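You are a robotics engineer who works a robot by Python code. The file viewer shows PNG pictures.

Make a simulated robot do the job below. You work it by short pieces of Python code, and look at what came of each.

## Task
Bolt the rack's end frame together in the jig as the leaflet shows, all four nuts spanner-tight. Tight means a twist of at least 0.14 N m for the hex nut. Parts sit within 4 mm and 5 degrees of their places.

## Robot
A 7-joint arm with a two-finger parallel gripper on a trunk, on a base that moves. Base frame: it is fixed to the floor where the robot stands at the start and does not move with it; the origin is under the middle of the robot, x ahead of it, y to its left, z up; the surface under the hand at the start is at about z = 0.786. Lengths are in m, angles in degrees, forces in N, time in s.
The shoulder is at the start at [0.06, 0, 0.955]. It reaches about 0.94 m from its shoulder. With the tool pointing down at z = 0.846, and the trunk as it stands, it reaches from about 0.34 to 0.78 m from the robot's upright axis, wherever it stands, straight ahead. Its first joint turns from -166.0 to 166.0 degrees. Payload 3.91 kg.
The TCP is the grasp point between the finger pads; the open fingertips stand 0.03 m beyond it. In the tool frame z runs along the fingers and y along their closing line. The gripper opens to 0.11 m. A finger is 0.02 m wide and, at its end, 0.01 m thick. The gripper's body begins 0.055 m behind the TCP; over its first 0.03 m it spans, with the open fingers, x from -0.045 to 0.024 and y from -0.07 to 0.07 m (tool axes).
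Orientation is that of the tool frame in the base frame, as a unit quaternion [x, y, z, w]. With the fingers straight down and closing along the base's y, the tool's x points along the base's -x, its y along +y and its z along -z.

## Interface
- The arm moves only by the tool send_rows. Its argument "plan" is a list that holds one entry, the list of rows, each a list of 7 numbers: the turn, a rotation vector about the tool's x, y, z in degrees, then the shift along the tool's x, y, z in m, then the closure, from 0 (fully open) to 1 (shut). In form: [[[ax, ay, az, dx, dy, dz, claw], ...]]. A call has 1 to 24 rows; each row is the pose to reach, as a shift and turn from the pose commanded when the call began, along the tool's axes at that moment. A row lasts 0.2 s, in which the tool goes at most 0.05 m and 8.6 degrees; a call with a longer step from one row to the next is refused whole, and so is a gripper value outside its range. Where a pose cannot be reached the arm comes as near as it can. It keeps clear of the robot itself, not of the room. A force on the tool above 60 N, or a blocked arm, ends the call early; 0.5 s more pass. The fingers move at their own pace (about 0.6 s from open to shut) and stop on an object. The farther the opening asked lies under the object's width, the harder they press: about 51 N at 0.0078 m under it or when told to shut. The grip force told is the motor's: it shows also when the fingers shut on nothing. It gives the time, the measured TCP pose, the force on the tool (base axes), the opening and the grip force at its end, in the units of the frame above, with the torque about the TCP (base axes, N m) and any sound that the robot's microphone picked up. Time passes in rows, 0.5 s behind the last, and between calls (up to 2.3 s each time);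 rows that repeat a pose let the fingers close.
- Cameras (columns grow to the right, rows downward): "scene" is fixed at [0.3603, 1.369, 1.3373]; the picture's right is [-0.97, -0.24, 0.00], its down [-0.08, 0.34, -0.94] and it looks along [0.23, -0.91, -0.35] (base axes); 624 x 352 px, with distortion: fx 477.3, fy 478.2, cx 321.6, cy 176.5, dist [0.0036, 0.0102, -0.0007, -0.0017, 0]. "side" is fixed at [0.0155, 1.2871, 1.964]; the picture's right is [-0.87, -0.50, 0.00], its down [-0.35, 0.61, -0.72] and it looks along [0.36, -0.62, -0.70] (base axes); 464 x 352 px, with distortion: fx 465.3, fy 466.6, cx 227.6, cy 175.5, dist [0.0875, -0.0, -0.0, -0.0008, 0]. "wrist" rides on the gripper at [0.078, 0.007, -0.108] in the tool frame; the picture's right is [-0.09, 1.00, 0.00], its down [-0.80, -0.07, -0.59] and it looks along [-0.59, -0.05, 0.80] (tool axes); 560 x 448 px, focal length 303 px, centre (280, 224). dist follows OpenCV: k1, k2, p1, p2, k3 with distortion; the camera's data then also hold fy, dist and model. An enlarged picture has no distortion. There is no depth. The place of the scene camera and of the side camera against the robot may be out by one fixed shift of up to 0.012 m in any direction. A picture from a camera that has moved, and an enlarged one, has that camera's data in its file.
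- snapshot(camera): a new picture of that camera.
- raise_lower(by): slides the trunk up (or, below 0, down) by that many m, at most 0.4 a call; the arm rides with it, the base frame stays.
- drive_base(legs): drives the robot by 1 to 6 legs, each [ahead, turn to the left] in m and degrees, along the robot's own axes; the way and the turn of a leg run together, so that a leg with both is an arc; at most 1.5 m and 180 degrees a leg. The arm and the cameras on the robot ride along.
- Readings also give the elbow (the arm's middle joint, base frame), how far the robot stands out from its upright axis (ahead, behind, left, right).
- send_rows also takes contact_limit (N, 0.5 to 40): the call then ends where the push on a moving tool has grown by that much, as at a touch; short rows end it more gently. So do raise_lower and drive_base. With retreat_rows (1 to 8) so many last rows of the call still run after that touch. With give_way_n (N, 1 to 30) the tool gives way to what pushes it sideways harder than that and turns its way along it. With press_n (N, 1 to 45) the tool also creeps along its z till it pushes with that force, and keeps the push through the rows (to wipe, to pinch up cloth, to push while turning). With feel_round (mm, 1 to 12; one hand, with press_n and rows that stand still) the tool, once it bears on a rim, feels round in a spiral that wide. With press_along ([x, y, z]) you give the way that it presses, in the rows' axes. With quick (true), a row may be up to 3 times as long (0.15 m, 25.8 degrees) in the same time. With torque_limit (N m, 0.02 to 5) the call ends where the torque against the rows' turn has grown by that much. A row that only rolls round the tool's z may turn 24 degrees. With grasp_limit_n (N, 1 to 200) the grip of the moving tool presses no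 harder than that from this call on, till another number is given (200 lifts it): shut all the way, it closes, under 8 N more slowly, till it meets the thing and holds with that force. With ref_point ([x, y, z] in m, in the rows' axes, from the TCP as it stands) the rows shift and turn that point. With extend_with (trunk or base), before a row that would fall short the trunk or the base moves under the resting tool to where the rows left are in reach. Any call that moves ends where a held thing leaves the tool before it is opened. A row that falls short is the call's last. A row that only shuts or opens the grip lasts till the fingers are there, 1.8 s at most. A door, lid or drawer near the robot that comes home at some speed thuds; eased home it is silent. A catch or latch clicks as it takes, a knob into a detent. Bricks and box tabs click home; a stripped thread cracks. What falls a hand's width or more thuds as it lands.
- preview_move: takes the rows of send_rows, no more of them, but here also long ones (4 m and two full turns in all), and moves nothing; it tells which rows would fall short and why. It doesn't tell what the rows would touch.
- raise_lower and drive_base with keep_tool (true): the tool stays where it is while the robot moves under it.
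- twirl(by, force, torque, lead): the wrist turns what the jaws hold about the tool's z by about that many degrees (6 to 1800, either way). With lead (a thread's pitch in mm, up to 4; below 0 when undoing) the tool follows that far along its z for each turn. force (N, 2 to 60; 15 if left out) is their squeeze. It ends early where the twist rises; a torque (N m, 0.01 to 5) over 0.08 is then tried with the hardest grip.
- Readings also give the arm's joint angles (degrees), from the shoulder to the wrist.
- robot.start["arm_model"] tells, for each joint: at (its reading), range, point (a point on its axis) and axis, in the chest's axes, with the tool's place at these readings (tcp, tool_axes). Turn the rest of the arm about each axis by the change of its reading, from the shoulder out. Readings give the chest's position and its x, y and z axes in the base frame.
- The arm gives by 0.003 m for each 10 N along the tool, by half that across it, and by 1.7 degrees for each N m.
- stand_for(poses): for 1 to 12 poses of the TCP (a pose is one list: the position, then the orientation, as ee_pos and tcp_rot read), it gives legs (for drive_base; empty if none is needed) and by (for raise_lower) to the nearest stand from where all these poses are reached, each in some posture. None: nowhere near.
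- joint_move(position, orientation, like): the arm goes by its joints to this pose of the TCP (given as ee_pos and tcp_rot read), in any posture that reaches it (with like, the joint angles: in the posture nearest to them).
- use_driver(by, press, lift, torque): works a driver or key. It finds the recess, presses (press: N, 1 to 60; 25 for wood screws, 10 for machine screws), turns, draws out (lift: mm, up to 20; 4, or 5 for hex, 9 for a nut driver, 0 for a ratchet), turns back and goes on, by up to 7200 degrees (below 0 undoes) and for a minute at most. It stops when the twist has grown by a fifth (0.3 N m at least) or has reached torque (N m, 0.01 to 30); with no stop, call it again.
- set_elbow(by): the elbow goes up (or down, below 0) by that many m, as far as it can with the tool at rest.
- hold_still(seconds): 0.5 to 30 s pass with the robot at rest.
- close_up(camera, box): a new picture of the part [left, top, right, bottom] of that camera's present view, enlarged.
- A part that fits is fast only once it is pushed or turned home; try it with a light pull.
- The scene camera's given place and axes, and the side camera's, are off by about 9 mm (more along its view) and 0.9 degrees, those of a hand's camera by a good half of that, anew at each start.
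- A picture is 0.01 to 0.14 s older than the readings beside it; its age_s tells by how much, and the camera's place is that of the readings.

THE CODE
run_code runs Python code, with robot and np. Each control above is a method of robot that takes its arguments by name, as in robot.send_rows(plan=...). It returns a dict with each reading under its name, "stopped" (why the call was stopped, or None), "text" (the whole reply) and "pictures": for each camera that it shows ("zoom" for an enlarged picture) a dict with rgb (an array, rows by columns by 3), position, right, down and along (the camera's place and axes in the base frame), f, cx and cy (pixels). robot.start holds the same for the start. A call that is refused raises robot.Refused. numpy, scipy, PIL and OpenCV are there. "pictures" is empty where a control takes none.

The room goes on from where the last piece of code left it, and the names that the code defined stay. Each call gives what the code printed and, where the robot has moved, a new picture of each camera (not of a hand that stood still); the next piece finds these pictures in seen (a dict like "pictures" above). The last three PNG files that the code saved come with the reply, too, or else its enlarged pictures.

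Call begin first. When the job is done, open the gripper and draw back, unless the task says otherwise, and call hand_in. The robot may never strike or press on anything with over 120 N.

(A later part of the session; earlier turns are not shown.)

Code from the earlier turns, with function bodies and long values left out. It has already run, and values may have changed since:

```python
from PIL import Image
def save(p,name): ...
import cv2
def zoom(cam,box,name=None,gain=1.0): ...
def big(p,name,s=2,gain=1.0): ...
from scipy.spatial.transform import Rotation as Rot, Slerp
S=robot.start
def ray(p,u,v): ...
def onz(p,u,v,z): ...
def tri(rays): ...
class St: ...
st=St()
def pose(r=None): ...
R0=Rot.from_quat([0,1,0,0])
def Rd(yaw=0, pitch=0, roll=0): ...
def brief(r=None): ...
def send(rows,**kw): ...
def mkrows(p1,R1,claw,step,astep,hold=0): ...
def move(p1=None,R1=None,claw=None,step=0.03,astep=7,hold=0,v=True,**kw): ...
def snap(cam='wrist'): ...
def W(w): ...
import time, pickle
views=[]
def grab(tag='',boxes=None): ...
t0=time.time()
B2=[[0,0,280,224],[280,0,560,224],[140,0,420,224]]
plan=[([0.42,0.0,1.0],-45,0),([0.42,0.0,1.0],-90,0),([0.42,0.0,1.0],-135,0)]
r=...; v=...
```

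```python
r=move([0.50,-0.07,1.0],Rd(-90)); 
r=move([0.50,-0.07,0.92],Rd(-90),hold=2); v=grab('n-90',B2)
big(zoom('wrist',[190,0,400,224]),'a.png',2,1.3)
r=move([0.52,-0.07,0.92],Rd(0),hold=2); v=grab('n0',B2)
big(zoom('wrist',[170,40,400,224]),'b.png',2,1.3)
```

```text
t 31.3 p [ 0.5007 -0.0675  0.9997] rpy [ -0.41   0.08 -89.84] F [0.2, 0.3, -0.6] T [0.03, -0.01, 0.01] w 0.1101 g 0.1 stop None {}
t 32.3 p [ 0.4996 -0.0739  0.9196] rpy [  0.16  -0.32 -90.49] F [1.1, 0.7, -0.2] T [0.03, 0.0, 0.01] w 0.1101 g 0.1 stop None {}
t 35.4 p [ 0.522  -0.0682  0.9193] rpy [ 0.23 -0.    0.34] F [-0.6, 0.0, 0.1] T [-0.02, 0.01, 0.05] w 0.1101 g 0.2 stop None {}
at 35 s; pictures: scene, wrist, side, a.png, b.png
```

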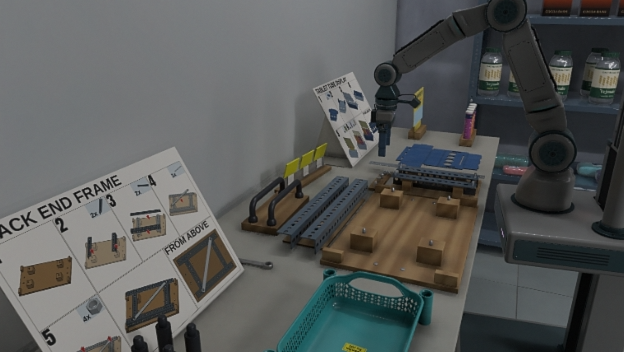

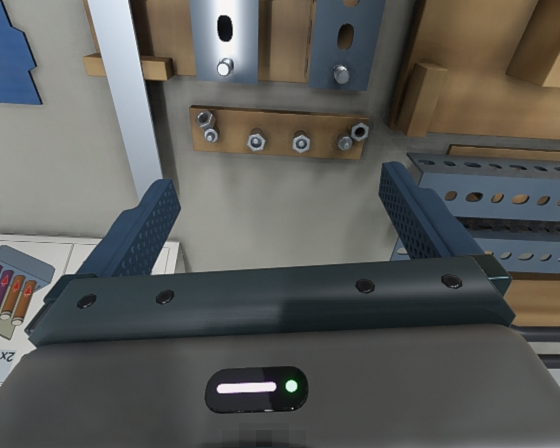

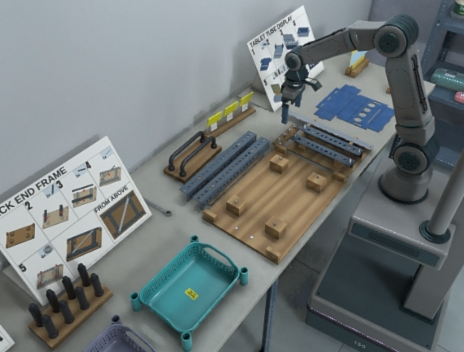

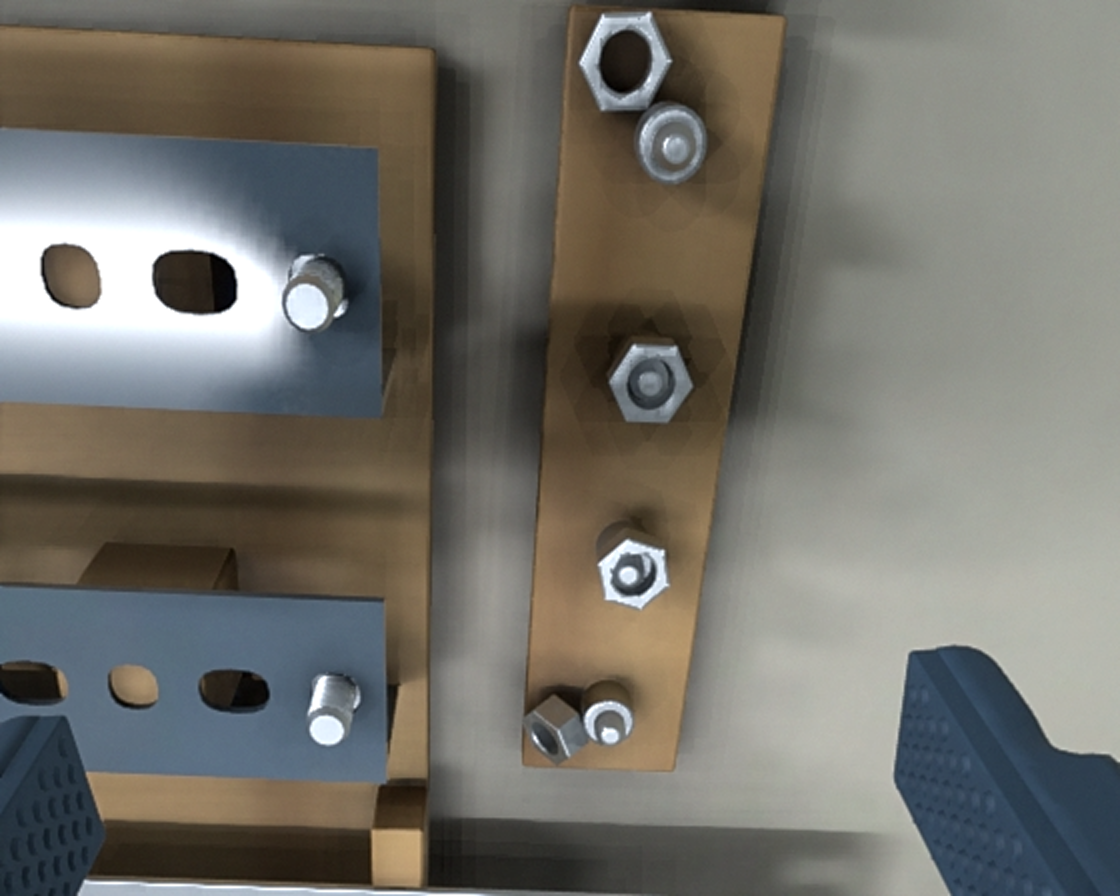

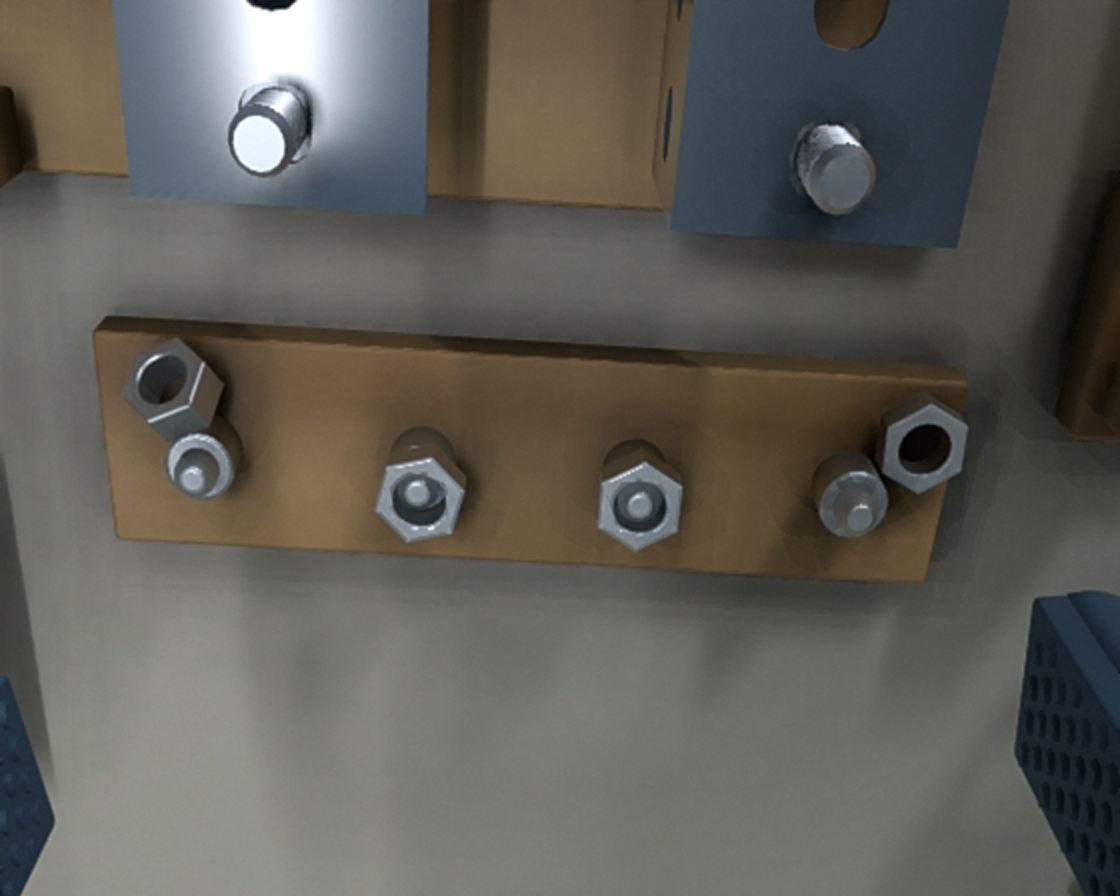

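```python
AM=S['arm_model']
def fk(r):
    q=np.array(r['joint angles']); p=np.array(AM['tcp']); Rm=Rot.from_matrix(np.array(AM['tool_axes']).T)
    for i in range(6,-1,-1):
        ax=np.array(AM['axis'][i]); ax=ax/np.linalg.norm(ax); pt=np.array(AM['point'][i])
        Q=Rot.from_rotvec(ax*np.radians(q[i]-AM['at'][i])); p=pt+Q.apply(p-pt); Rm=Q*Rm
    C=np.array(r['chest axes']).T
    return np.array(r['chest position'])+C@p, Rot.from_matrix(C)*Rm
def campose(p): return np.array(p['position']),Rot.from_matrix(np.array([p['right'],p['down'],p['along']]).T)
def show(r):
    s=''
    if 'wrist' in r['pictures']:
        c,Rc=campose(r['pictures']['wrist']); s=f"{c} {Rc.as_rotvec(degrees=True)}"
    print(r.get('ee_pos'),r.get('tcp_rot'),r.get('joint angles'),fk(r)[0] if 'joint angles' in r else '',s)
show(st.r)
for i in range(2): show(robot.snapshot(camera='wrist'))
for i in range(2): show(robot.hold_still(seconds=0.5)); show(robot.snapshot(camera='wrist'))
ims=[]
for i in range(4):
    show(send([[0,0,0,0,0,-0.01,0]])); show(send([[0,0,0,0,0,0.01,0]]*3)); r=robot.snapshot(camera='wrist'); show(r); ims.append(zoom('wrist',[230,100,330,180]))
g=[cv2.cvtColor(i['rgb'],cv2.COLOR_RGB2GRAY).astype(np.float32) for i in ims]
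print([cv2.phaseCorrelate(g[0],x)[0] for x in g],ims[0]['f'])
```

```text
[0.522, -0.0682, 0.9193] [-0.003, 1.0, 0.002, 0.0] [7.6, 19.1, -1.1, 107.1, 0.7, 53.7, -9.4] [ 0.5202 -0.0686  0.9199] 
None None None  [ 0.4421 -0.0625  1.0284] [110.1991 101.28    33.72  ]
None None None  [ 0.4421 -0.0625  1.0284] [110.1991 101.28    33.72  ]
[0.5219, -0.0681, 0.9193] [-0.002, 1.0, 0.002, 0.0] [7.5, 19.1, -1.1, 107.1, 0.7, 53.7, -9.2] [ 0.5203 -0.0677  0.9199] 
None None None  [ 0.4421 -0.0622  1.0285] [110.2901 101.1494  33.6835]
[0.522, -0.0681, 0.9193] [-0.002, 1.0, 0.002, 0.0] [7.5, 19.1, -1.1, 107.1, 0.7, 53.7, -9.2] [ 0.5204 -0.0678  0.9198] 
None None None  [ 0.4421 -0.0622  1.0285] [110.2984 101.1335  33.6793]
[0.5197, -0.0675, 0.9295] [-0.002, 1.0, 0.002, 0.0] [7.6, 18.4, -1.2, 106.3, 0.7, 55.2, -9.2] [ 0.5205 -0.0693  0.9298] 
[0.5212, -0.068, 0.9203] [-0.002, 1.0, 0.002, 0.0] [7.5, 19.1, -1.1, 107.0, 0.7, 53.8, -9.3] [ 0.5206 -0.0677  0.9204] 
None None None  [ 0.4422 -0.0624  1.0289] [110.3086 101.143   33.6749]
[0.5203, -0.0679, 0.93] [-0.002, 1.0, 0.002, 0.0] [7.5, 18.4, -1.2, 106.3, 0.7, 55.2, -9.2] [ 0.5206 -0.0685  0.9298] 
[0.52, -0.0692, 0.9215] [-0.002, 1.0, 0.002, 0.0] [7.5, 19.1, -1.1, 107.0, 0.7, 53.8, -9.2] [ 0.5206 -0.0677  0.9204] 
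None None None  [ 0.4421 -0.0624  1.0292] [110.1634 101.24    33.6544]
[0.5214, -0.0675, 0.9306] [-0.002, 1.0, 0.002, 0.0] [7.5, 18.4, -1.2, 106.2, 0.7, 55.3, -9.2] [ 0.5209 -0.0686  0.9303] 
[0.5199, -0.0677, 0.9198] [-0.002, 1.0, 0.002, 0.0] [7.5, 19.1, -1.1, 107.0, 0.7, 53.8, -9.2] [ 0.5207 -0.0678  0.9204] 
None None None  [ 0.4423 -0.0624  1.029 ] [110.1594 101.236   33.6596]
[0.5214, -0.0684, 0.9297] [-0.002, 1.0, 0.002, 0.0] [7.5, 18.4, -1.2, 106.2, 0.7, 55.2, -9.2] [ 0.5213 -0.0686  0.9303] 
[0.5198, -0.0669, 0.9197] [-0.002, 1.0, 0.002, 0.0] [7.5, 19.2, -1.1, 107.0, 0.7, 53.8, -9.2] [ 0.5205 -0.0677  0.9196] 
None None None  [ 0.4418 -0.0616  1.0278] [110.3468 101.0939  33.6291]
[(-5.684341886080802e-14, -2.842170943040401e-14), (-0.8570904111239201, -2.1696943236213713), (-1.389786399891591, -3.396468261711476), (-2.8900480918459834, -1.9583197433705664)] 1694.3
at 42 s; pictures: scene, wrist, side, 100_zoom.png, 104_zoom.png, 108_zoom.png
```

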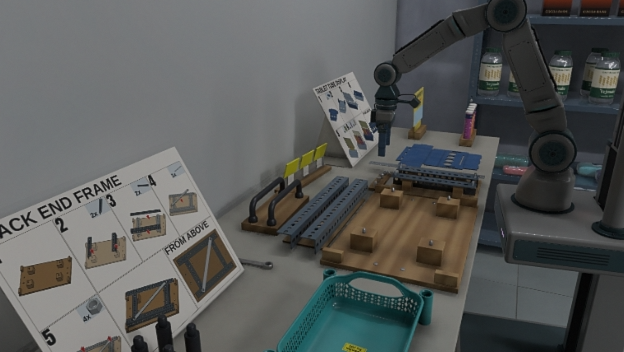

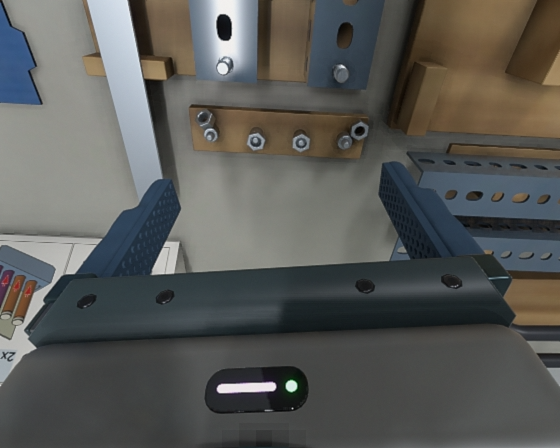

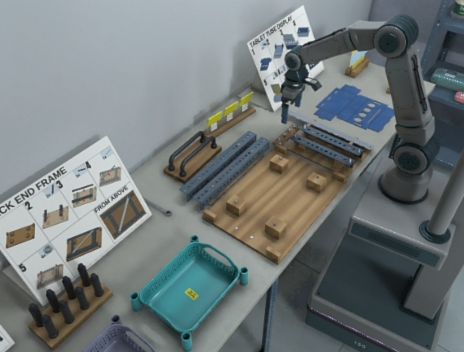

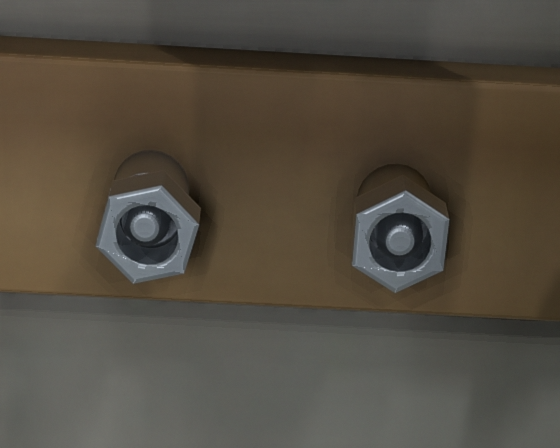

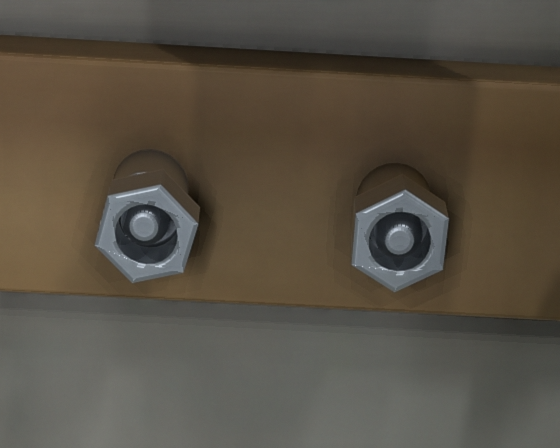

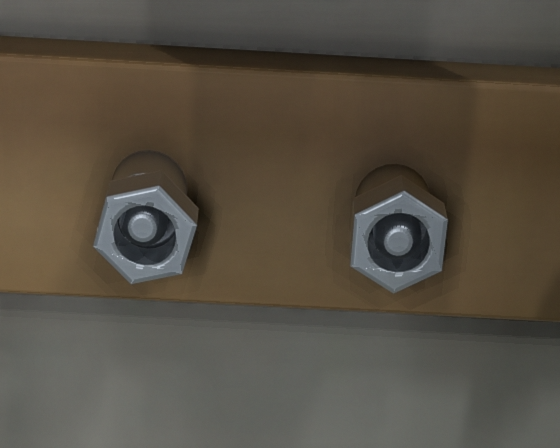

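```python
ts=[];rs=[]
for v in views:
    c,Rc=campose(v['pic']); ts.append(v['R'].inv().apply(c-v['p'])); rs.append(v['R'].inv()*Rc)
ts=np.array(ts); print(ts.mean(0),ts.std(0)); RN=Rot.concatenate(rs).mean(); print(RN.as_matrix().T,[round((RN.inv()*x).magnitude()*57.3,2) for x in rs])
TN=np.clip(ts.mean(0),np.array([0.078,0.007,-0.108])-0.0004,np.array([0.078,0.007,-0.108])+0.0004)
def toolpose(p):
    c,Rc=campose(p); R=Rc*RN.inv(); return c-R.apply(TN),R
CAL=np.zeros(7)  # dt(3) in cam frame, drot(3), df
def cam(p,cal=None):
    cal=CAL if cal is None else cal
    c,Rc=campose(p)
    return c+Rc.apply(cal[:3]),Rc*Rot.from_rotvec(cal[3:6]),p['f']*(1+cal[6])
PO=0.5 # pixel index = coordinate - PO
def proj(p,X,cal=None):
    c,Rc,f=cam(p,cal); Y=Rc.inv().apply(np.atleast_2d(X)-c)
    return np.stack([Y[:,0]/Y[:,2]*f+p['cx']-PO,Y[:,1]/Y[:,2]*f+p['cy']-PO],1)
def wray(p,u,v,cal=None):
    c,Rc,f=cam(p,cal); d=Rc.apply([(u+PO-p['cx'])/f,(v+PO-p['cy'])/f,1]); return c,d/np.linalg.norm(d)
def wz(p,u,v,z,cal=None):
    o,d=wray(p,u,v,cal); return o+d*(z-o[2])/d[2]
def ortho(pics,cx,cy,z,w,h,res):
    # picture up = +x, picture left = +y ; w along y, h along x
    nx=int(round(h/res));ny=int(round(w/res))
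    X,Y=np.meshgrid(cx+(nx/2-0.5-np.arange(nx))*res,cy+(ny/2-0.5-np.arange(ny))*res,indexing='ij')
    Pn=np.stack([X.ravel(),Y.ravel(),np.full(X.size,z)],1)
    out=np.zeros((nx,ny,3),np.uint8)
    if isinstance(pics,dict): pics=[pics]
    for p in pics:
        uv=proj(p,Pn).reshape(nx,ny,2).astype(np.float32)
        im=cv2.remap(p['rgb'],uv[...,0],uv[...,1],cv2.INTER_CUBIC)
        H,Wd=p['rgb'].shape[:2]
        m=(uv[...,0]>1)&(uv[...,0]<Wd-2)&(uv[...,1]>1)&(uv[...,1]<H-2)
        out[m]=im[m]
    return out
def allp(v): return [v['pic']]+v['z']
ims=[ortho(allp(v),0.42,0.0,0.835,0.26,0.26,0.0007) for v in views[1:10]]
M=np.vstack([np.hstack(ims[i*3:i*3+3]) for i in range(3)]); Image.fromarray(M).save('a.png'); print(M.shape)
```

```text
[ 0.0782  0.0071 -0.1087] [0.0009 0.0007 0.0008]
[[-0.0886  0.9961  0.0005]
 [-0.8009 -0.0709 -0.5946]
 [-0.5922 -0.0531  0.804 ]] [0.11, 0.04, 0.05, 0.18, 0.21, 0.1, 0.11, 0.11, 0.08, 0.12, 0.14]
(1113, 1113, 3)
at 42 s; pictures: a.png
```

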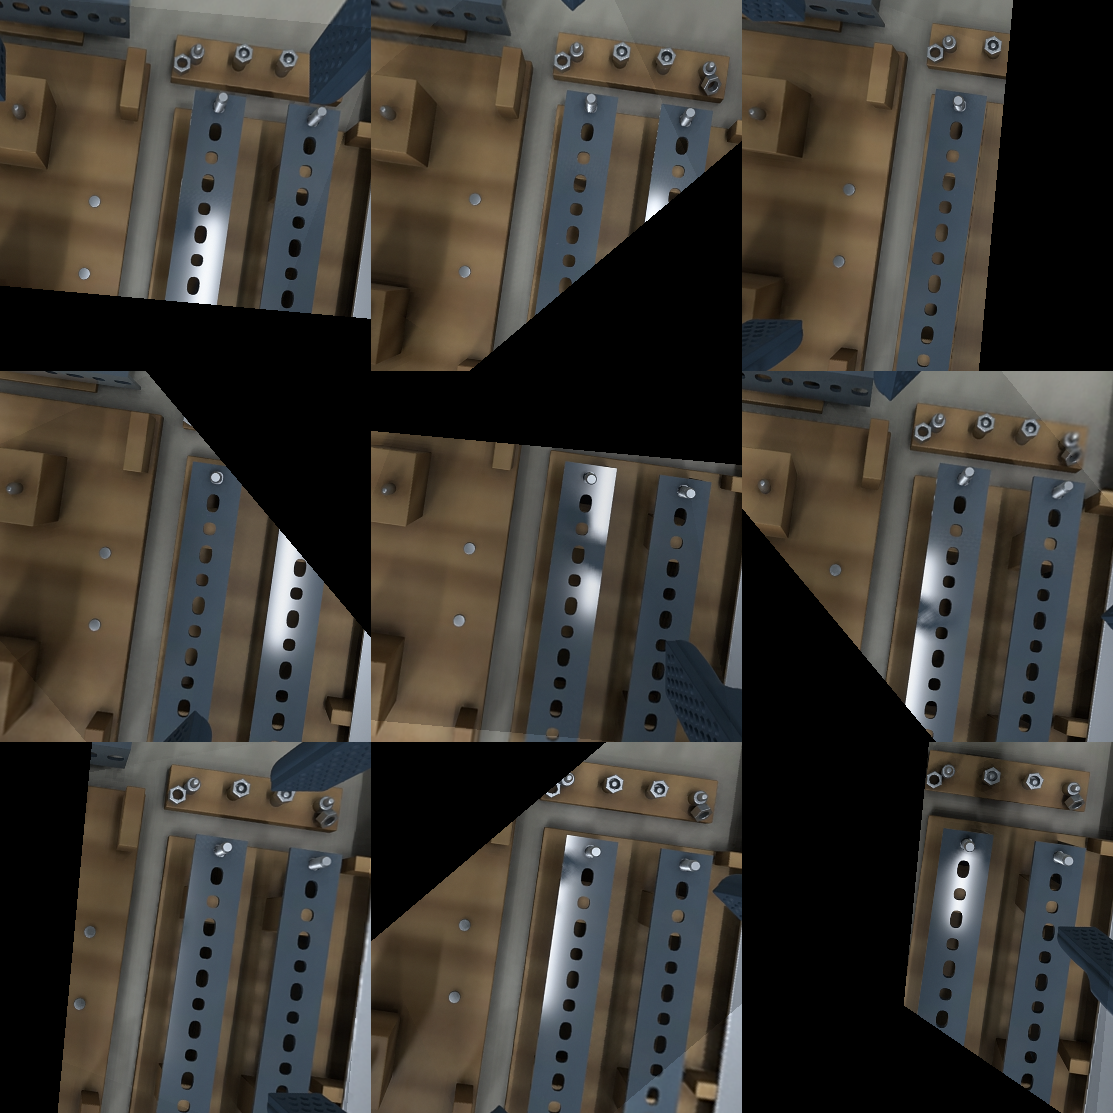

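```python
from scipy.signal import fftconvolve
from scipy.optimize import least_squares
from scipy import ndimage as ndi
def hfield(im,sig=1.5):
    a=np.log(im.astype(np.float32)+12)
    h=0
    for k in range(3):
        gx=ndi.gaussian_filter(a[...,k],sig,order=(0,1)); gy=ndi.gaussian_filter(a[...,k],sig,order=(1,0))
        h=h+(gx+1j*gy)**2
    m=np.sqrt(np.abs(h))
    return h/(np.abs(h)+1e-9)*m/(m+0.04)*(m/(m+0.01))
def inview(p,X,marg):
    uv=proj(p,X)[0]; H,Wd=p['rgb'].shape[:2]; c,Rc,f=cam(p); d=Rc.inv().apply(X-c)[2]
    m=marg*f/d
    return m<uv[0]<Wd-m and m<uv[1]<H-m
def symc(p,X,rad,search=0.004,res=0.0002):
    X=np.array(X,float)
    for it in range(3):
        L=2*(rad+search)+0.002; n=int(L/res)//2*2+1
        im=ortho(p,X[0],X[1],X[2],n*res,n*res,res); h=hfield(im)
        yy,xx=np.mgrid[:n,:n]-(n-1)/2; rr=np.hypot(xx,yy)*res
        sr=search if it==0 else 0.001
        w=np.clip((rad+sr-rr)/0.0008,0,1); h=h*w
        C=np.real(fftconvolve(h,np.conj(h)))
        Y2,X2=np.mgrid[:2*n-1,:2*n-1]-(n-1); C[np.hypot(Y2,X2)*res/2>sr]=-1e9
        i,j=np.unravel_index(np.argmax(C),C.shape)
        sc=C[i,j]/np.sum(np.abs(h)**2)
        X=X+np.array([-(i-(n-1))/2*res,-(j-(n-1))/2*res,0])
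    return X,sc
feat={}
for k in range(10):
    feat[f'a{k}']=(np.array([0.458,-0.0193,0.835])+np.array([-0.0178,0.0022,0])*k,0.0065 if k%2==0 else 0.005)
    feat[f'b{k}']=(np.array([0.4485,-0.0850,0.835])+np.array([-0.0178,0.0022,0])*k,0.0065 if k%2==0 else 0.005)
def o2w(c,r): return np.array([0.42+(185.5-r)*0.0007,(185.5-c)*0.0007,0.835])
def trio(lst):
    return tri([(cam(views[i]['pic'])[0],(lambda d:d/np.linalg.norm(d))(o2w(c,r)-cam(views[i]['pic'])[0])) for i,c,r in lst])
s1=trio([(1,94,201),(3,849-742,189),(5,469-371,548-371),(7,90,931-742)]); s2=trio([(1,84,273),(3,839-742,262),(5,459-371,620-371),(7,79,1003-742)])
print(s1,s2); feat['s1']=(s1[0],0.004); feat['s2']=(s2[0],0.004)
def getobs(vs,search):
    obs=[]
    for vi in vs:
        v=views[vi]
        for n,(X,rad) in feat.items():
            for p in v['z'][::-1]:
                if inview(p,X,rad+search+0.002):
                    Y,sc=symc(p,X,rad,search)
                    if sc>0.6: obs.append((vi,n,p,proj(p,Y)[0],sc))
                    break
    return obs
obs=getobs(range(len(views)),0.0045); print(len(obs))
def ba(obs,usef=False,sp=0.0003,sr=0.0005):
    names=sorted({o[1] for o in obs}); vs=sorted({o[0] for o in obs})
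    x0=np.concatenate([CAL]+[feat[n][0] for n in names]+[np.zeros(6*len(vs))])
    pre=[(campose(o[2]),o) for o in obs]
    C=np.array([a[0][0] for a in pre]); RR=Rot.concatenate([a[0][1] for a in pre])
    ni=np.array([names.index(o[1]) for o in obs]); vi=np.array([vs.index(o[0]) for o in obs])
    F=np.array([o[2]['f'] for o in obs]); cc=np.array([[o[2]['cx']-PO,o[2]['cy']-PO] for o in obs]); UV=np.array([o[3] for o in obs])
    def res(x,raw=False):
        cal=x[:7]; Xs=x[7:7+3*len(names)].reshape(-1,3); D=x[7+3*len(names):].reshape(-1,6)
        c=C+RR.apply(cal[:3])+D[vi,:3]; Rc=RR*Rot.from_rotvec(cal[3:6]+D[vi,3:])
        Y=Rc.inv().apply(Xs[ni]-c); e=(Y[:,:2]/Y[:,2:]*(F*(1+cal[6]))[:,None]+cc-UV)/F[:,None]*605
        if raw: return e,D
        e=e/0.5; m=np.linalg.norm(e,axis=1,keepdims=True); e=e*np.sqrt(2*np.log1p(m**2/2+1e-12)/(m**2+2e-12))
        return np.concatenate([e.ravel(),(D[:,:3]/sp).ravel(),(D[:,3:]/sr).ravel(),cal[:3]/0.01,cal[3:6]/0.02,[cal[6]/(0.02 if usef else 1e-5)]])
    s=least_squares(res,x0,x_scale=0.001); e,D=res(s.x,True)
    sd=np.sqrt(np.diag(np.linalg.inv(s.jac.T@s.jac)))[:7]
    print('cal',s.x[:3]*1000,np.degrees(s.x[3:6]),s.x[6],'sd',sd[:3]*1000,np.degrees(sd[3:6]),sd[6],'median px',np.median(np.linalg.norm(e,axis=1)),'D',D[:,:3].std(0)*1000,np.degrees(D[:,3:].std(0)))
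    return s.x[:7],dict(zip(names,s.x[7:7+3*len(names)].reshape(-1,3))),e,D
cal,Xs,e,D=ba(obs); CAL=cal
for n in Xs: feat[n]=(Xs[n],feat[n][1])
obs=getobs(range(len(views)),0.002); print(len(obs))
ba(obs,True); cal,Xs,e,D=ba(obs); CAL=cal
for n in Xs: print(n,Xs[n],sum(o[1]==n for o in obs))
print(D[:,:3]*1000)
```

```text
(array([0.4173, 0.0667, 0.8035]), [0.0006891165374771979, 0.0009110290882190918, 0.0006335383716275059, 0.0013046800770182112]) (array([0.3608, 0.0748, 0.8028]), [0.00028524296494402237, 0.0003207306224468519, 0.000509949557662399, 0.0008463744579005181])
129
cal [ 4.2738 -2.0116  1.7262] [ 0.1708 -1.1503  1.0865] -3.193394778972958e-08 sd [0.364  5.6573 7.6159] [0.0932 0.0834 0.1026] 9.999945778912496e-06 median px 0.20483987924836924 D [0.327  0.3916 0.1781] [0.0176 0.0141 0.0103]
137
cal [ 4.85   -2.114   2.5292] [ 0.186  -1.349   1.2928] -0.0024218000835399063 sd [0.3557 5.6514 7.6028] [0.0892 0.0761 0.0945] 0.0026798519506736475 median px 0.24590680279684016 D [0.3652 0.4025 0.2034] [0.0181 0.0148 0.0118]
cal [ 4.9659 -2.425   2.4636] [ 0.194  -1.3747  1.2992] -2.4802948263473645e-08 sd [0.3441 5.6416 7.6015] [0.0894 0.0724 0.0938] 9.999931577559658e-06 median px 0.24421818674488308 D [0.3666 0.4137 0.2081] [0.0184 0.0154 0.0118]
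a0 [ 0.456  -0.0226  0.8275] 8
a1 [ 0.438  -0.0195  0.8272] 10
a2 [ 0.4198 -0.0163  0.8276] 5
a3 [ 0.4018 -0.0131  0.8274] 10
a4 [ 0.3837 -0.0099  0.8274] 10
a5 [ 0.3656 -0.0068  0.8271] 10
a6 [ 0.3475 -0.0036  0.8272] 8
a7 [ 0.3294 -0.0005  0.8275] 5
a8 [0.3112 0.0027 0.8271] 4
a9 [0.2934 0.0059 0.8273] 4
b0 [ 0.4445 -0.0896  0.8269] 5
b1 [ 0.4263 -0.0863  0.8268] 8
b2 [ 0.4069 -0.0836  0.8255] 3
b3 [ 0.3901 -0.0797  0.8273] 7
b4 [ 0.372  -0.0765  0.8277] 8
b5 [ 0.3539 -0.0734  0.8273] 6
b6 [ 0.3358 -0.0703  0.8273] 8
b7 [ 0.3177 -0.0671  0.8273] 5
b9 [ 0.2856 -0.0605  0.8293] 3
s1 [0.4178 0.0675 0.7931] 5
s2 [0.3605 0.0776 0.7931] 5
[[ 0.0495 -0.2525  0.216 ]
 [ 0.1204 -0.4667 -0.0309]
 [ 0.6725  0.4115 -0.2541]
 [-0.4762 -0.1865  0.2803]
 [-0.0385 -0.6217  0.2473]
 [-0.4739  0.16   -0.0213]
 [-0.0858  0.5386 -0.2919]
 [-0.3995  0.2689 -0.0161]
 [ 0.1489  0.5433 -0.2731]
 [ 0.4827 -0.395   0.1438]]
at 42 s; pictures: none, as the robot has not moved
```

```python
def refresh():
    p=snap('wrist'); st.tp=toolpose(p); st.pic=p; st.tpr=st.r; return p
st.tpr=None
def pose(r=None):
    if r is not None: return np.array(r['ee_pos']),Rot.from_quat(r['tcp_rot'])
    if st.tpr is not st.r: refresh()
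    return st.tp
def brief(r=None):
    r=r or st.r
    p,R=pose(); e=(R*R0.inv()).as_euler('xyz',degrees=True)
    ex={k:v for k,v in r.items() if k not in KN}
    print('t',r['time_s'],'p',p,'rpy',e.round(2),'F',r['ft_force'],'T',r['ft_torque'],'w',r['gripper_width'],'g',r['grip_force'],'stop',r['stopped'],ex if ex else '')
KN=set(S.keys())|{"joints allow a turn about the tool's z of"}
def grab(tag='',boxes=None):
    p=refresh(); pp,R=pose(st.r)
    v=dict(tag=tag,p=pp,R=R,pic=p,z=[],r=st.r)
    for b in (boxes or []):
        v['z'].append(zoom('wrist',b))
    views.append(v); return v
move([0.48,-0.03,1.0],Rd(0))
for nm,Rt in [('p+',Rd(0,20)),('p-',Rd(0,-20)),('r+',Rd(0,0,20)),('r-',Rd(0,0,-20))]: print(nm,Rt.apply([0,0,1]))
tgt=np.array([0.39,-0.02,0.827])
for Rt,dist in [(Rd(0,-25),0.17),(Rd(0,0,25),0.17),(Rd(0,0,-25),0.17),(Rd(-90,20),0.17),(Rd(-90,-25),0.17),(Rd(-90,0,25),0.17)]:
    pos=tgt-Rt.apply([-0.015,0,dist])
    r=move(pos,Rt,hold=2)
    if r['stopped']: break
    grab('tilt',B2)
for pos in [[0.40,0.14,1.0],[0.40,-0.14,1.0],[0.38,-0.04,0.92],[0.42,0.0,1.12]]:
    r=move(pos,Rd(0),hold=2)
    if r['stopped']: break
    grab('shift',B2)
```

```text
t 43.0 p [ 0.4818 -0.0313  1.0017] rpy [-0.04  0.1   0.24] F [0.4, 0.0, -0.7] T [-0.03, 0.02, 0.05] w 0.1101 g 0.0 stop None 
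p+ [-0.342   0.     -0.9397]
p- [ 0.342   0.     -0.9397]
r+ [ 0.     -0.342  -0.9397]
r- [ 0.      0.342  -0.9397]
t 44.6 p [ 0.323  -0.0186  0.9794] rpy [  0.07 -22.36  -0.  ] F [-0.5, -0.1, -0.3] T [-0.02, 0.0, -0.01] w 0.1101 g 0.0 stop None {'out of reach, approached as far as the arm can': 'row 6 (row 6: joint 4 at its end (1 is at the shoulder); short by 0.021 m and 3.0 degrees)'}
t 46.0 p [0.3771 0.0511 0.9793] rpy [-25.24   0.06  -0.03] F [-0.5, -0.2, 0.2] T [0.0, -0.03, 0.02] w 0.1101 g 0.1 stop None {'mean force': [0.27, -0.17, 0.04]}
t 48.1 p [ 0.3742 -0.0946  0.98  ] rpy [25.41 -0.08 -0.02] F [0.1, -0.1, 0.1] T [-0.02, 0.0, 0.01] w 0.1101 g 0.1 stop None {'mean force': [0.2, -0.46, -0.09]}
t 51.4 p [ 0.3883 -0.0625  0.9926] rpy [ -0.28  19.65 -90.33] F [1.1, -0.2, -0.1] T [0.01, 0.0, 0.0] w 0.1101 g 0.0 stop None {'mean force': [0.17, -0.17, -0.12]}
t 53.4 p [0.3931 0.0662 0.9759] rpy [  0.08 -24.78 -90.02] F [-0.2, 0.4, -0.2] T [0.0, 0.02, -0.01] w 0.1101 g 0.1 stop None {'mean force': [-0.14, 0.0, -0.1]}
t 55.1 p [ 0.4594 -0.0061  0.9812] rpy [-25.03  -0.15 -90.12] F [-0.4, 0.0, 0.1] T [0.0, -0.01, 0.01] w 0.1101 g 0.1 stop None {'mean force': [0.22, -0.2, 0.2]}
t 58.5 p [0.3997 0.1412 0.9983] rpy [-0.03  0.04  0.13] F [-0.2, 0.2, -0.1] T [-0.02, 0.01, 0.0] w 0.1101 g 0.0 stop None {'mean force': [0.01, 0.1, 0.29]}
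t 61.1 p [ 0.4016 -0.1415  0.9997] rpy [ 0.04 -0.06  0.2 ] F [-0.2, 1.0, 0.4] T [-0.02, 0.03, -0.02] w 0.1101 g 0.0 stop None {'mean force': [-0.41, -0.41, 0.25]}
t 62.6 p [ 0.3804 -0.0387  0.9203] rpy [-0.07  0.    0.1 ] F [-0.3, 0.2, -0.7] T [-0.02, 0.01, 0.0] w 0.1101 g 0.0 stop None {'mean force': [-0.34, 0.63, -0.49]}
t 64.5 p [0.4199 0.0002 1.1211] rpy [-0.13  0.06  0.12] F [-0.5, 0.4, -0.1] T [0.01, -0.01, -0.01] w 0.1101 g 0.1 stop None {'mean force': [0.18, 0.37, 0.51]}
at 65 s; pictures: scene, wrist, side, 170_zoom.png, 171_zoom.png, 172_zoom.png
```

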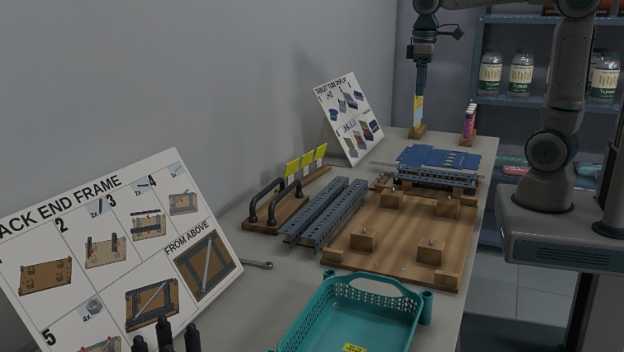

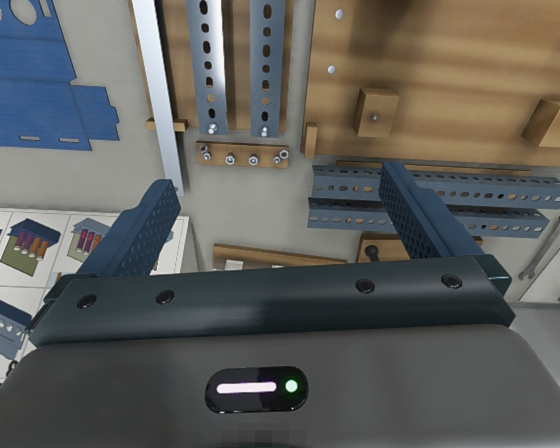

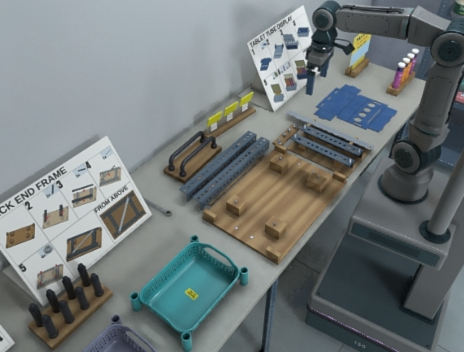

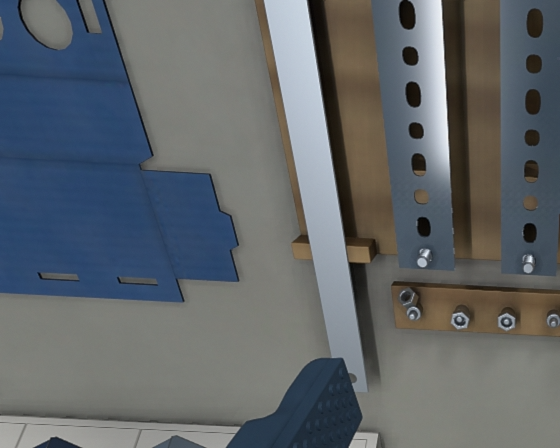

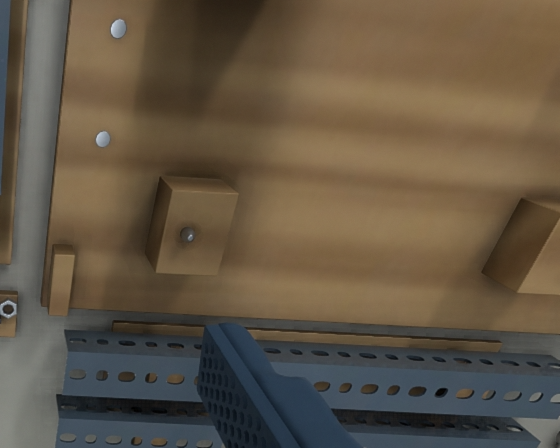

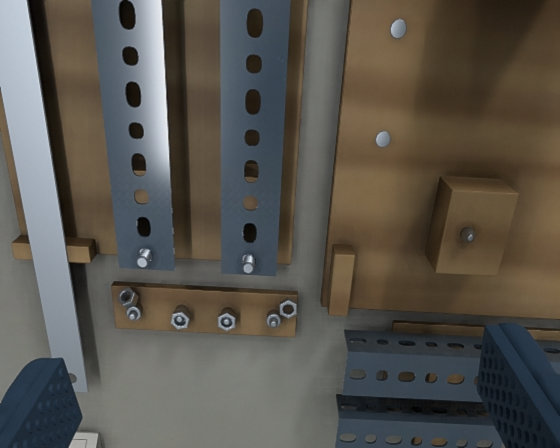

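```python
for n in Xs: feat[n]=(Xs[n],feat[n][1])
def regl():
    for pre in 'ab':
        ks=[k for k in range(10) if f'{pre}{k}' in Xs]
        A=np.array([[1,k] for k in ks]); Y=np.array([Xs[f'{pre}{k}'] for k in ks]); w=np.ones(len(ks))
        for it in range(6):
            c=np.linalg.lstsq(A*w[:,None],Y*w[:,None],rcond=None)[0]; w=1/np.sqrt(1+(np.linalg.norm(A@c-Y,axis=1)/0.0003)**2)
        print(pre,c,np.linalg.norm(c[1]),np.degrees(np.arctan2(-c[1,1],-c[1,0])))
        for k in range(10): feat[f'{pre}{k}']=(c[0]+c[1]*k,feat[f'{pre}{k}'][1])
regl()
for search in [0.006,0.003,0.0015]:
    obs=getobs(range(len(views)),search); print(len(obs),[sum(o[0]==i for o in obs) for i in range(len(views))])
    cal,Xs,e,D=ba(obs); CAL=cal
    for n in Xs: feat[n]=(Xs[n],feat[n][1])
    regl()
ba(obs,True)
print(D[:,:3]*1000, Xs['s1'],Xs['s2'])
```

```text
a [[ 0.456  -0.0226  0.8274]
 [-0.0181  0.0032 -0.    ]] 0.018360751754686554 -9.923304814466515
b [[ 0.4444 -0.0895  0.8269]
 [-0.0181  0.0032  0.0001]] 0.018383566425508827 -10.0516728776979
261 [10, 13, 10, 8, 16, 17, 17, 18, 16, 12, 0, 12, 14, 17, 19, 3, 14, 12, 6, 13, 14]
code14:67: RuntimeWarning: invalid value encountered in sqrt
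  sd=np.sqrt(np.diag(np.linalg.inv(s.jac.T@s.jac)))[:7]
cal [ 3.6206  0.2338 -5.7738] [ 0.1849 -0.6485  0.4845] -1.5559349731062625e-08 sd [0.287  0.3985 0.5607] [0.0543 0.0632 0.0726] 9.999892565398728e-06 median px 0.26553887061325593 D [0.5121 0.4781 0.2575] [0.0304 0.0185 0.0158]
a [[ 0.4581 -0.0236  0.8277]
 [-0.0187  0.0029 -0.    ]] 0.01888903383651301 -8.853677502885496
b [[ 0.4473 -0.0924  0.8277]
 [-0.0187  0.0029  0.    ]] 0.018877696411391795 -8.88275178618214
267 [7, 14, 10, 8, 15, 16, 18, 18, 16, 10, 2, 12, 14, 18, 20, 3, 13, 11, 14, 13, 15]
cal [ 2.0643  0.9168 -8.079 ] [ 0.0974 -0.0623 -0.2919] -1.7878375002528655e-08 sd [0.2272 0.3547 0.4183] [0.0479 0.045  0.0537] 9.999821859865794e-06 median px 0.20195027369065674 D [0.3549 0.3344 0.2471] [0.0191 0.0145 0.0106]
a [[ 0.4589 -0.023   0.828 ]
 [-0.0189  0.0026 -0.    ]] 0.019035976624045745 -7.883853318058744
b [[ 0.4492 -0.0925  0.828 ]
 [-0.0188  0.0026 -0.    ]] 0.019022963648780037 -7.887082661242597
273 [11, 14, 10, 8, 15, 16, 17, 17, 17, 11, 2, 13, 14, 18, 20, 3, 14, 12, 14, 12, 15]
cal [ 2.0028  0.8439 -8.1718] [ 0.0673 -0.0142 -0.3918] -5.780443808837326e-09 sd [0.2209 0.3498 0.4074] [0.047  0.0436 0.051 ] 9.999797963495817e-06 median px 0.21117657485042365 D [0.3642 0.337  0.2296] [0.019  0.0144 0.0111]
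a [[ 0.4589 -0.0229  0.8279]
 [-0.0189  0.0026 -0.    ]] 0.019029957162126097 -7.760163958374138
b [[ 0.4493 -0.0924  0.8281]
 [-0.0188  0.0026 -0.    ]] 0.019020726401620388 -7.769827564874727
cal [ 2.0008  0.8409 -8.136 ] [ 0.0663 -0.0135 -0.3923] -0.00016158539937562416 sd [0.2215 0.3507 0.5339] [0.0481 0.0442 0.0513] 0.001568190539421393 median px 0.20910846306496883 D [0.3642 0.3372 0.2296] [0.019  0.0144 0.0111]
[[ 0.5345 -0.0916  0.1836]
 [-0.2086 -0.7231  0.1262]
 [ 0.611   0.3388 -0.2874]
 [-0.4899 -0.0263  0.288 ]
 [ 0.1006 -0.4937  0.2686]
 [-0.5203  0.271  -0.0453]
 [ 0.1763 -0.3818 -0.1411]
 [-0.1798 -0.4256  0.1431]
 [ 0.357   0.0489 -0.249 ]
 [-0.1165  0.2457  0.0266]
 [ 0.3718  0.4265  0.0312]
 [-0.7746 -0.159  -0.4047]
 [-0.3799 -0.2735  0.2824]
 [-0.002   0.4777  0.36  ]
 [ 0.3222  0.2745 -0.3038]
 [-0.3208  0.0018  0.0828]
 [ 0.2712  0.6076 -0.2907]
 [ 0.0692  0.014   0.1294]
 [ 0.4029 -0.1882  0.1852]
 [-0.1457 -0.1124 -0.3181]
 [-0.0783  0.1681 -0.0669]] [0.4158 0.0689 0.7928] [0.3562 0.077  0.7929]
at 65 s; pictures: none, as the robot has not moved
```

```python
OOR='out of reach, approached as far as the arm can'
def move(p1=None,R1=None,claw=None,step=0.03,astep=7,hold=0,v=True,**kw):
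    if p1 is None: p1=pose()[0]
    if R1 is None: R1=pose()[1]
    if claw is None: claw=st.claw
    for it in range(8):
        rows=mkrows(p1,R1,claw,step,astep,0)
        more=len(rows)+hold>24
        r=send(rows[:min(24,len(rows)-1)] if more else rows+[rows[-1]]*hold,**kw)
        if r['stopped'] or OOR in r or not more: break
    if v: brief()
    return r
def bad(r): return bool(r['stopped']) or OOR in r
n0=len(views)
for pos,yaw in [([0.38,0.20,1.03],0),([0.40,0.32,1.0],0),([0.58,0.36,1.0],0),([0.57,0.13,1.0],0),([0.52,0.13,1.0],90),([0.55,0.36,1.0],90),([0.41,0.33,0.98],90),([0.40,0.08,0.98],90)]:
    r=move(pos,Rd(yaw),hold=2)
    if bad(r): break
    grab('map',B2)
print(n0,len(views))
Image.fromarray(np.hstack([ortho(allp(views[n0+2]),0.6,0.33,0.828,0.4,0.3,0.0006),ortho(allp(views[n0+3]),0.58,0.13,0.828,0.4,0.3,0.0006)])).save('a.png')
save(views[n0+5]['pic'],'b.png');save(views[n0+2]['pic'],'c.png')
```

```text
t 66.6 p [0.3788 0.1996 1.0292] rpy [ 0.24  0.12 -0.53] F [0.0, -0.8, -0.5] T [-0.01, 0.02, 0.02] w 0.1101 g 0.0 stop None {'mean force': [-0.11, 0.21, 0.1]}
t 68.2 p [0.4011 0.3208 0.9993] rpy [ 0.09 -0.2   0.  ] F [0.3, -0.4, -0.2] T [0.0, 0.03, 0.01] w 0.1101 g 0.0 stop None {'mean force': [0.14, 0.11, -0.1]}
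t 70.2 p [0.581  0.359  1.0033] rpy [0.14 0.   0.11] F [-1.1, -0.3, -0.6] T [-0.03, 0.03, -0.04] w 0.1101 g 0.0 stop None {'mean force': [0.36, 0.17, 0.32]}
t 72.3 p [0.5698 0.132  0.998 ] rpy [-0.1   0.05  0.23] F [-0.5, 0.0, 0.0] T [0.02, -0.03, 0.01] w 0.1101 g 0.0 stop None {'mean force': [-0.25, -0.58, -0.19]}
t 75.6 p [0.5198 0.1305 1.0006] rpy [-0.04  0.16 89.85] F [-0.1, 0.4, -0.2] T [-0.03, 0.01, 0.03] w 0.1101 g 0.0 stop None {'mean force': [0.02, -0.52, -0.17]}
t 77.7 p [0.5488 0.3603 0.9992] rpy [-0.07  0.18 89.74] F [-0.5, -0.4, 0.4] T [0.02, 0.0, -0.02] w 0.1101 g 0.0 stop None {'mean force': [0.05, 0.26, 0.1]}
t 79.2 p [0.4112 0.3286 0.9811] rpy [-0.01 -0.3  90.32] F [-0.1, -0.4, 0.3] T [0.03, -0.01, 0.02] w 0.1101 g 0.1 stop None {'mean force': [-0.39, 0.0, -0.41]}
t 81.6 p [0.4007 0.0785 0.9795] rpy [ 0.24  0.25 89.81] F [-1.1, -0.2, 0.7] T [0.04, -0.01, 0.03] w 0.1101 g 0.0 stop None {'mean force': [0.13, -0.39, 0.18]}
21 29
at 82 s; pictures: scene, wrist, side, a.png, b.png, c.png
```

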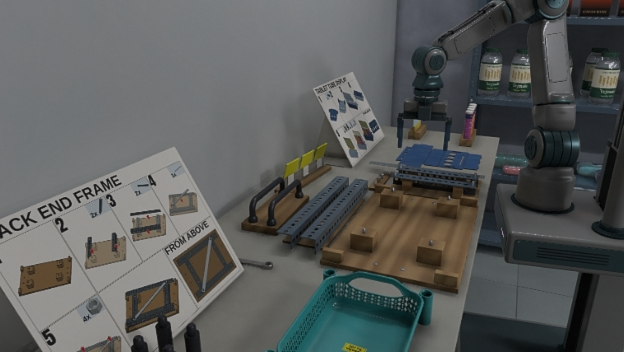

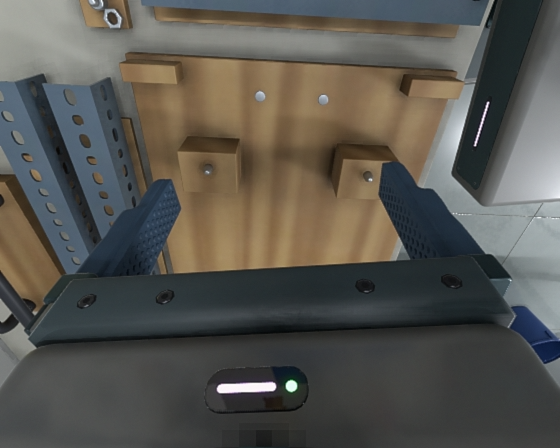

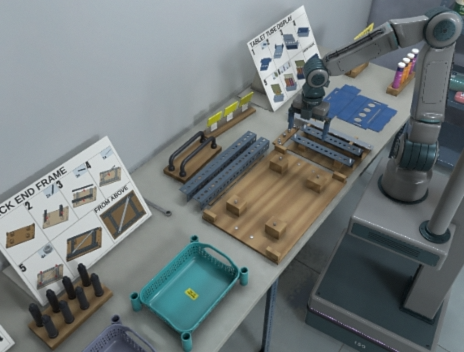

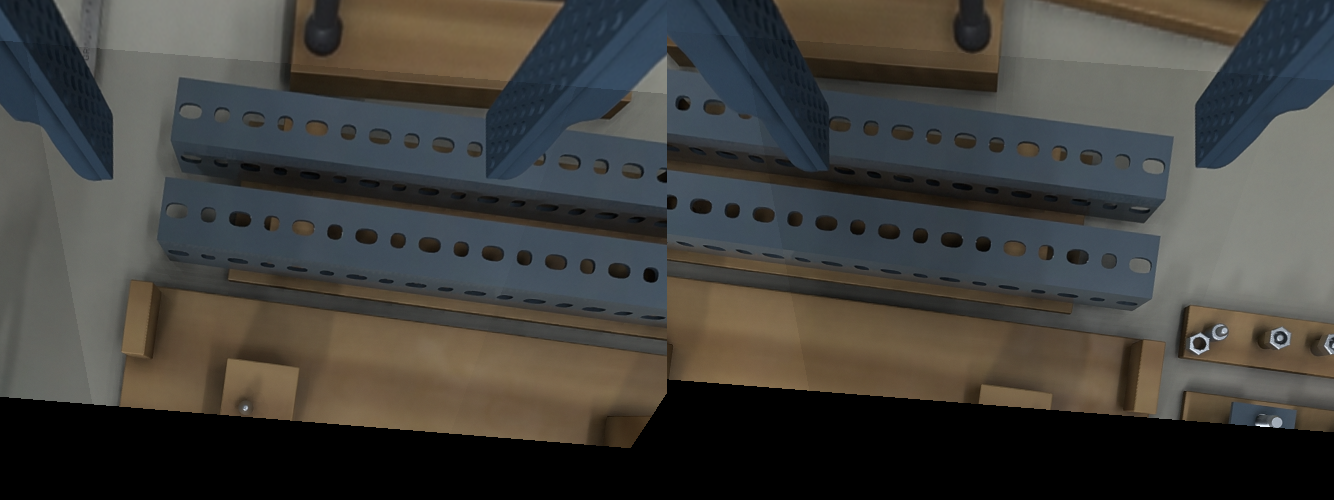

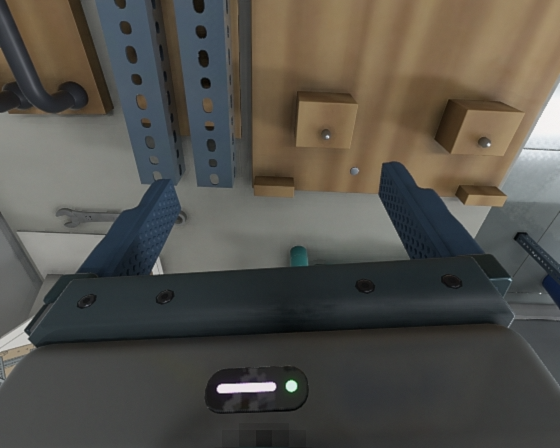

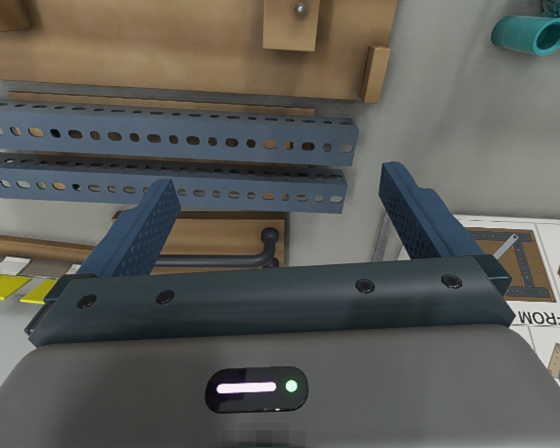

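```python
def bestpic(v,X,marg):
    for p in v['z'][::-1]+[v['pic']]:
        if inview(p,np.array(X),marg): return p
def tile(p,X,size,res,gain=1.3,grid=0.005,label=''):
    im=np.clip(ortho(p,X[0],X[1],X[2],size,size,res)*gain,0,255).astype(np.uint8).copy(); n=im.shape[0]; c=n//2
    k=int(size/2/grid)
    for i in range(-k,k+1):
        for j in range(-k,k+1):
            cv2.circle(im,(int(round((n-1)/2+i*grid/res)),int(round((n-1)/2+j*grid/res))),1,(255,0,0) if i or j else (0,255,0),-1)
    cv2.putText(im,label,(2,12),0,0.45,(255,255,0),1)
    return im
def mont(ims,cols,name):
    ims=list(ims)
    while len(ims)%cols: ims.append(np.zeros_like(ims[0]))
    Image.fromarray(np.vstack([np.hstack(ims[i:i+cols]) for i in range(0,len(ims),cols)])).save(name)
def occl(p,X):
    c,Rc,f=cam(p); Y=Rc.inv().apply(X-c); u,v=Y[:2]/Y[2]*302.6+[280,224]
    return v>245 or (v>160 and (70+(245-v)*0.7<u<185 or 375<u<480-(245-v)*0.7))
pins={'FR':[0.4615,0.119,0.826],'NR':[0.329,0.137,0.826],'FL':[0.503,0.383,0.826],'NL':[0.37,0.40,0.826]}
ims=[]
for n,X in pins.items():
    X=np.array(X); c=[]
    for i,v in enumerate(views):
        p=bestpic(v,X,0.012)
        if p is not None and not occl(p,X): c.append((p['f']/np.linalg.norm(cam(p)[0]-X),i,p))
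    c.sort(key=lambda a:-a[0]); row=[tile(p,X,0.05,0.00025,label=f'{n} {i}') for _,i,p in c[:6]]
    ims+=row+[np.zeros_like(row[0])]*(6-len(row))
mont(ims,6,'a.png')
```

```text
at 82 s; pictures: a.png
```

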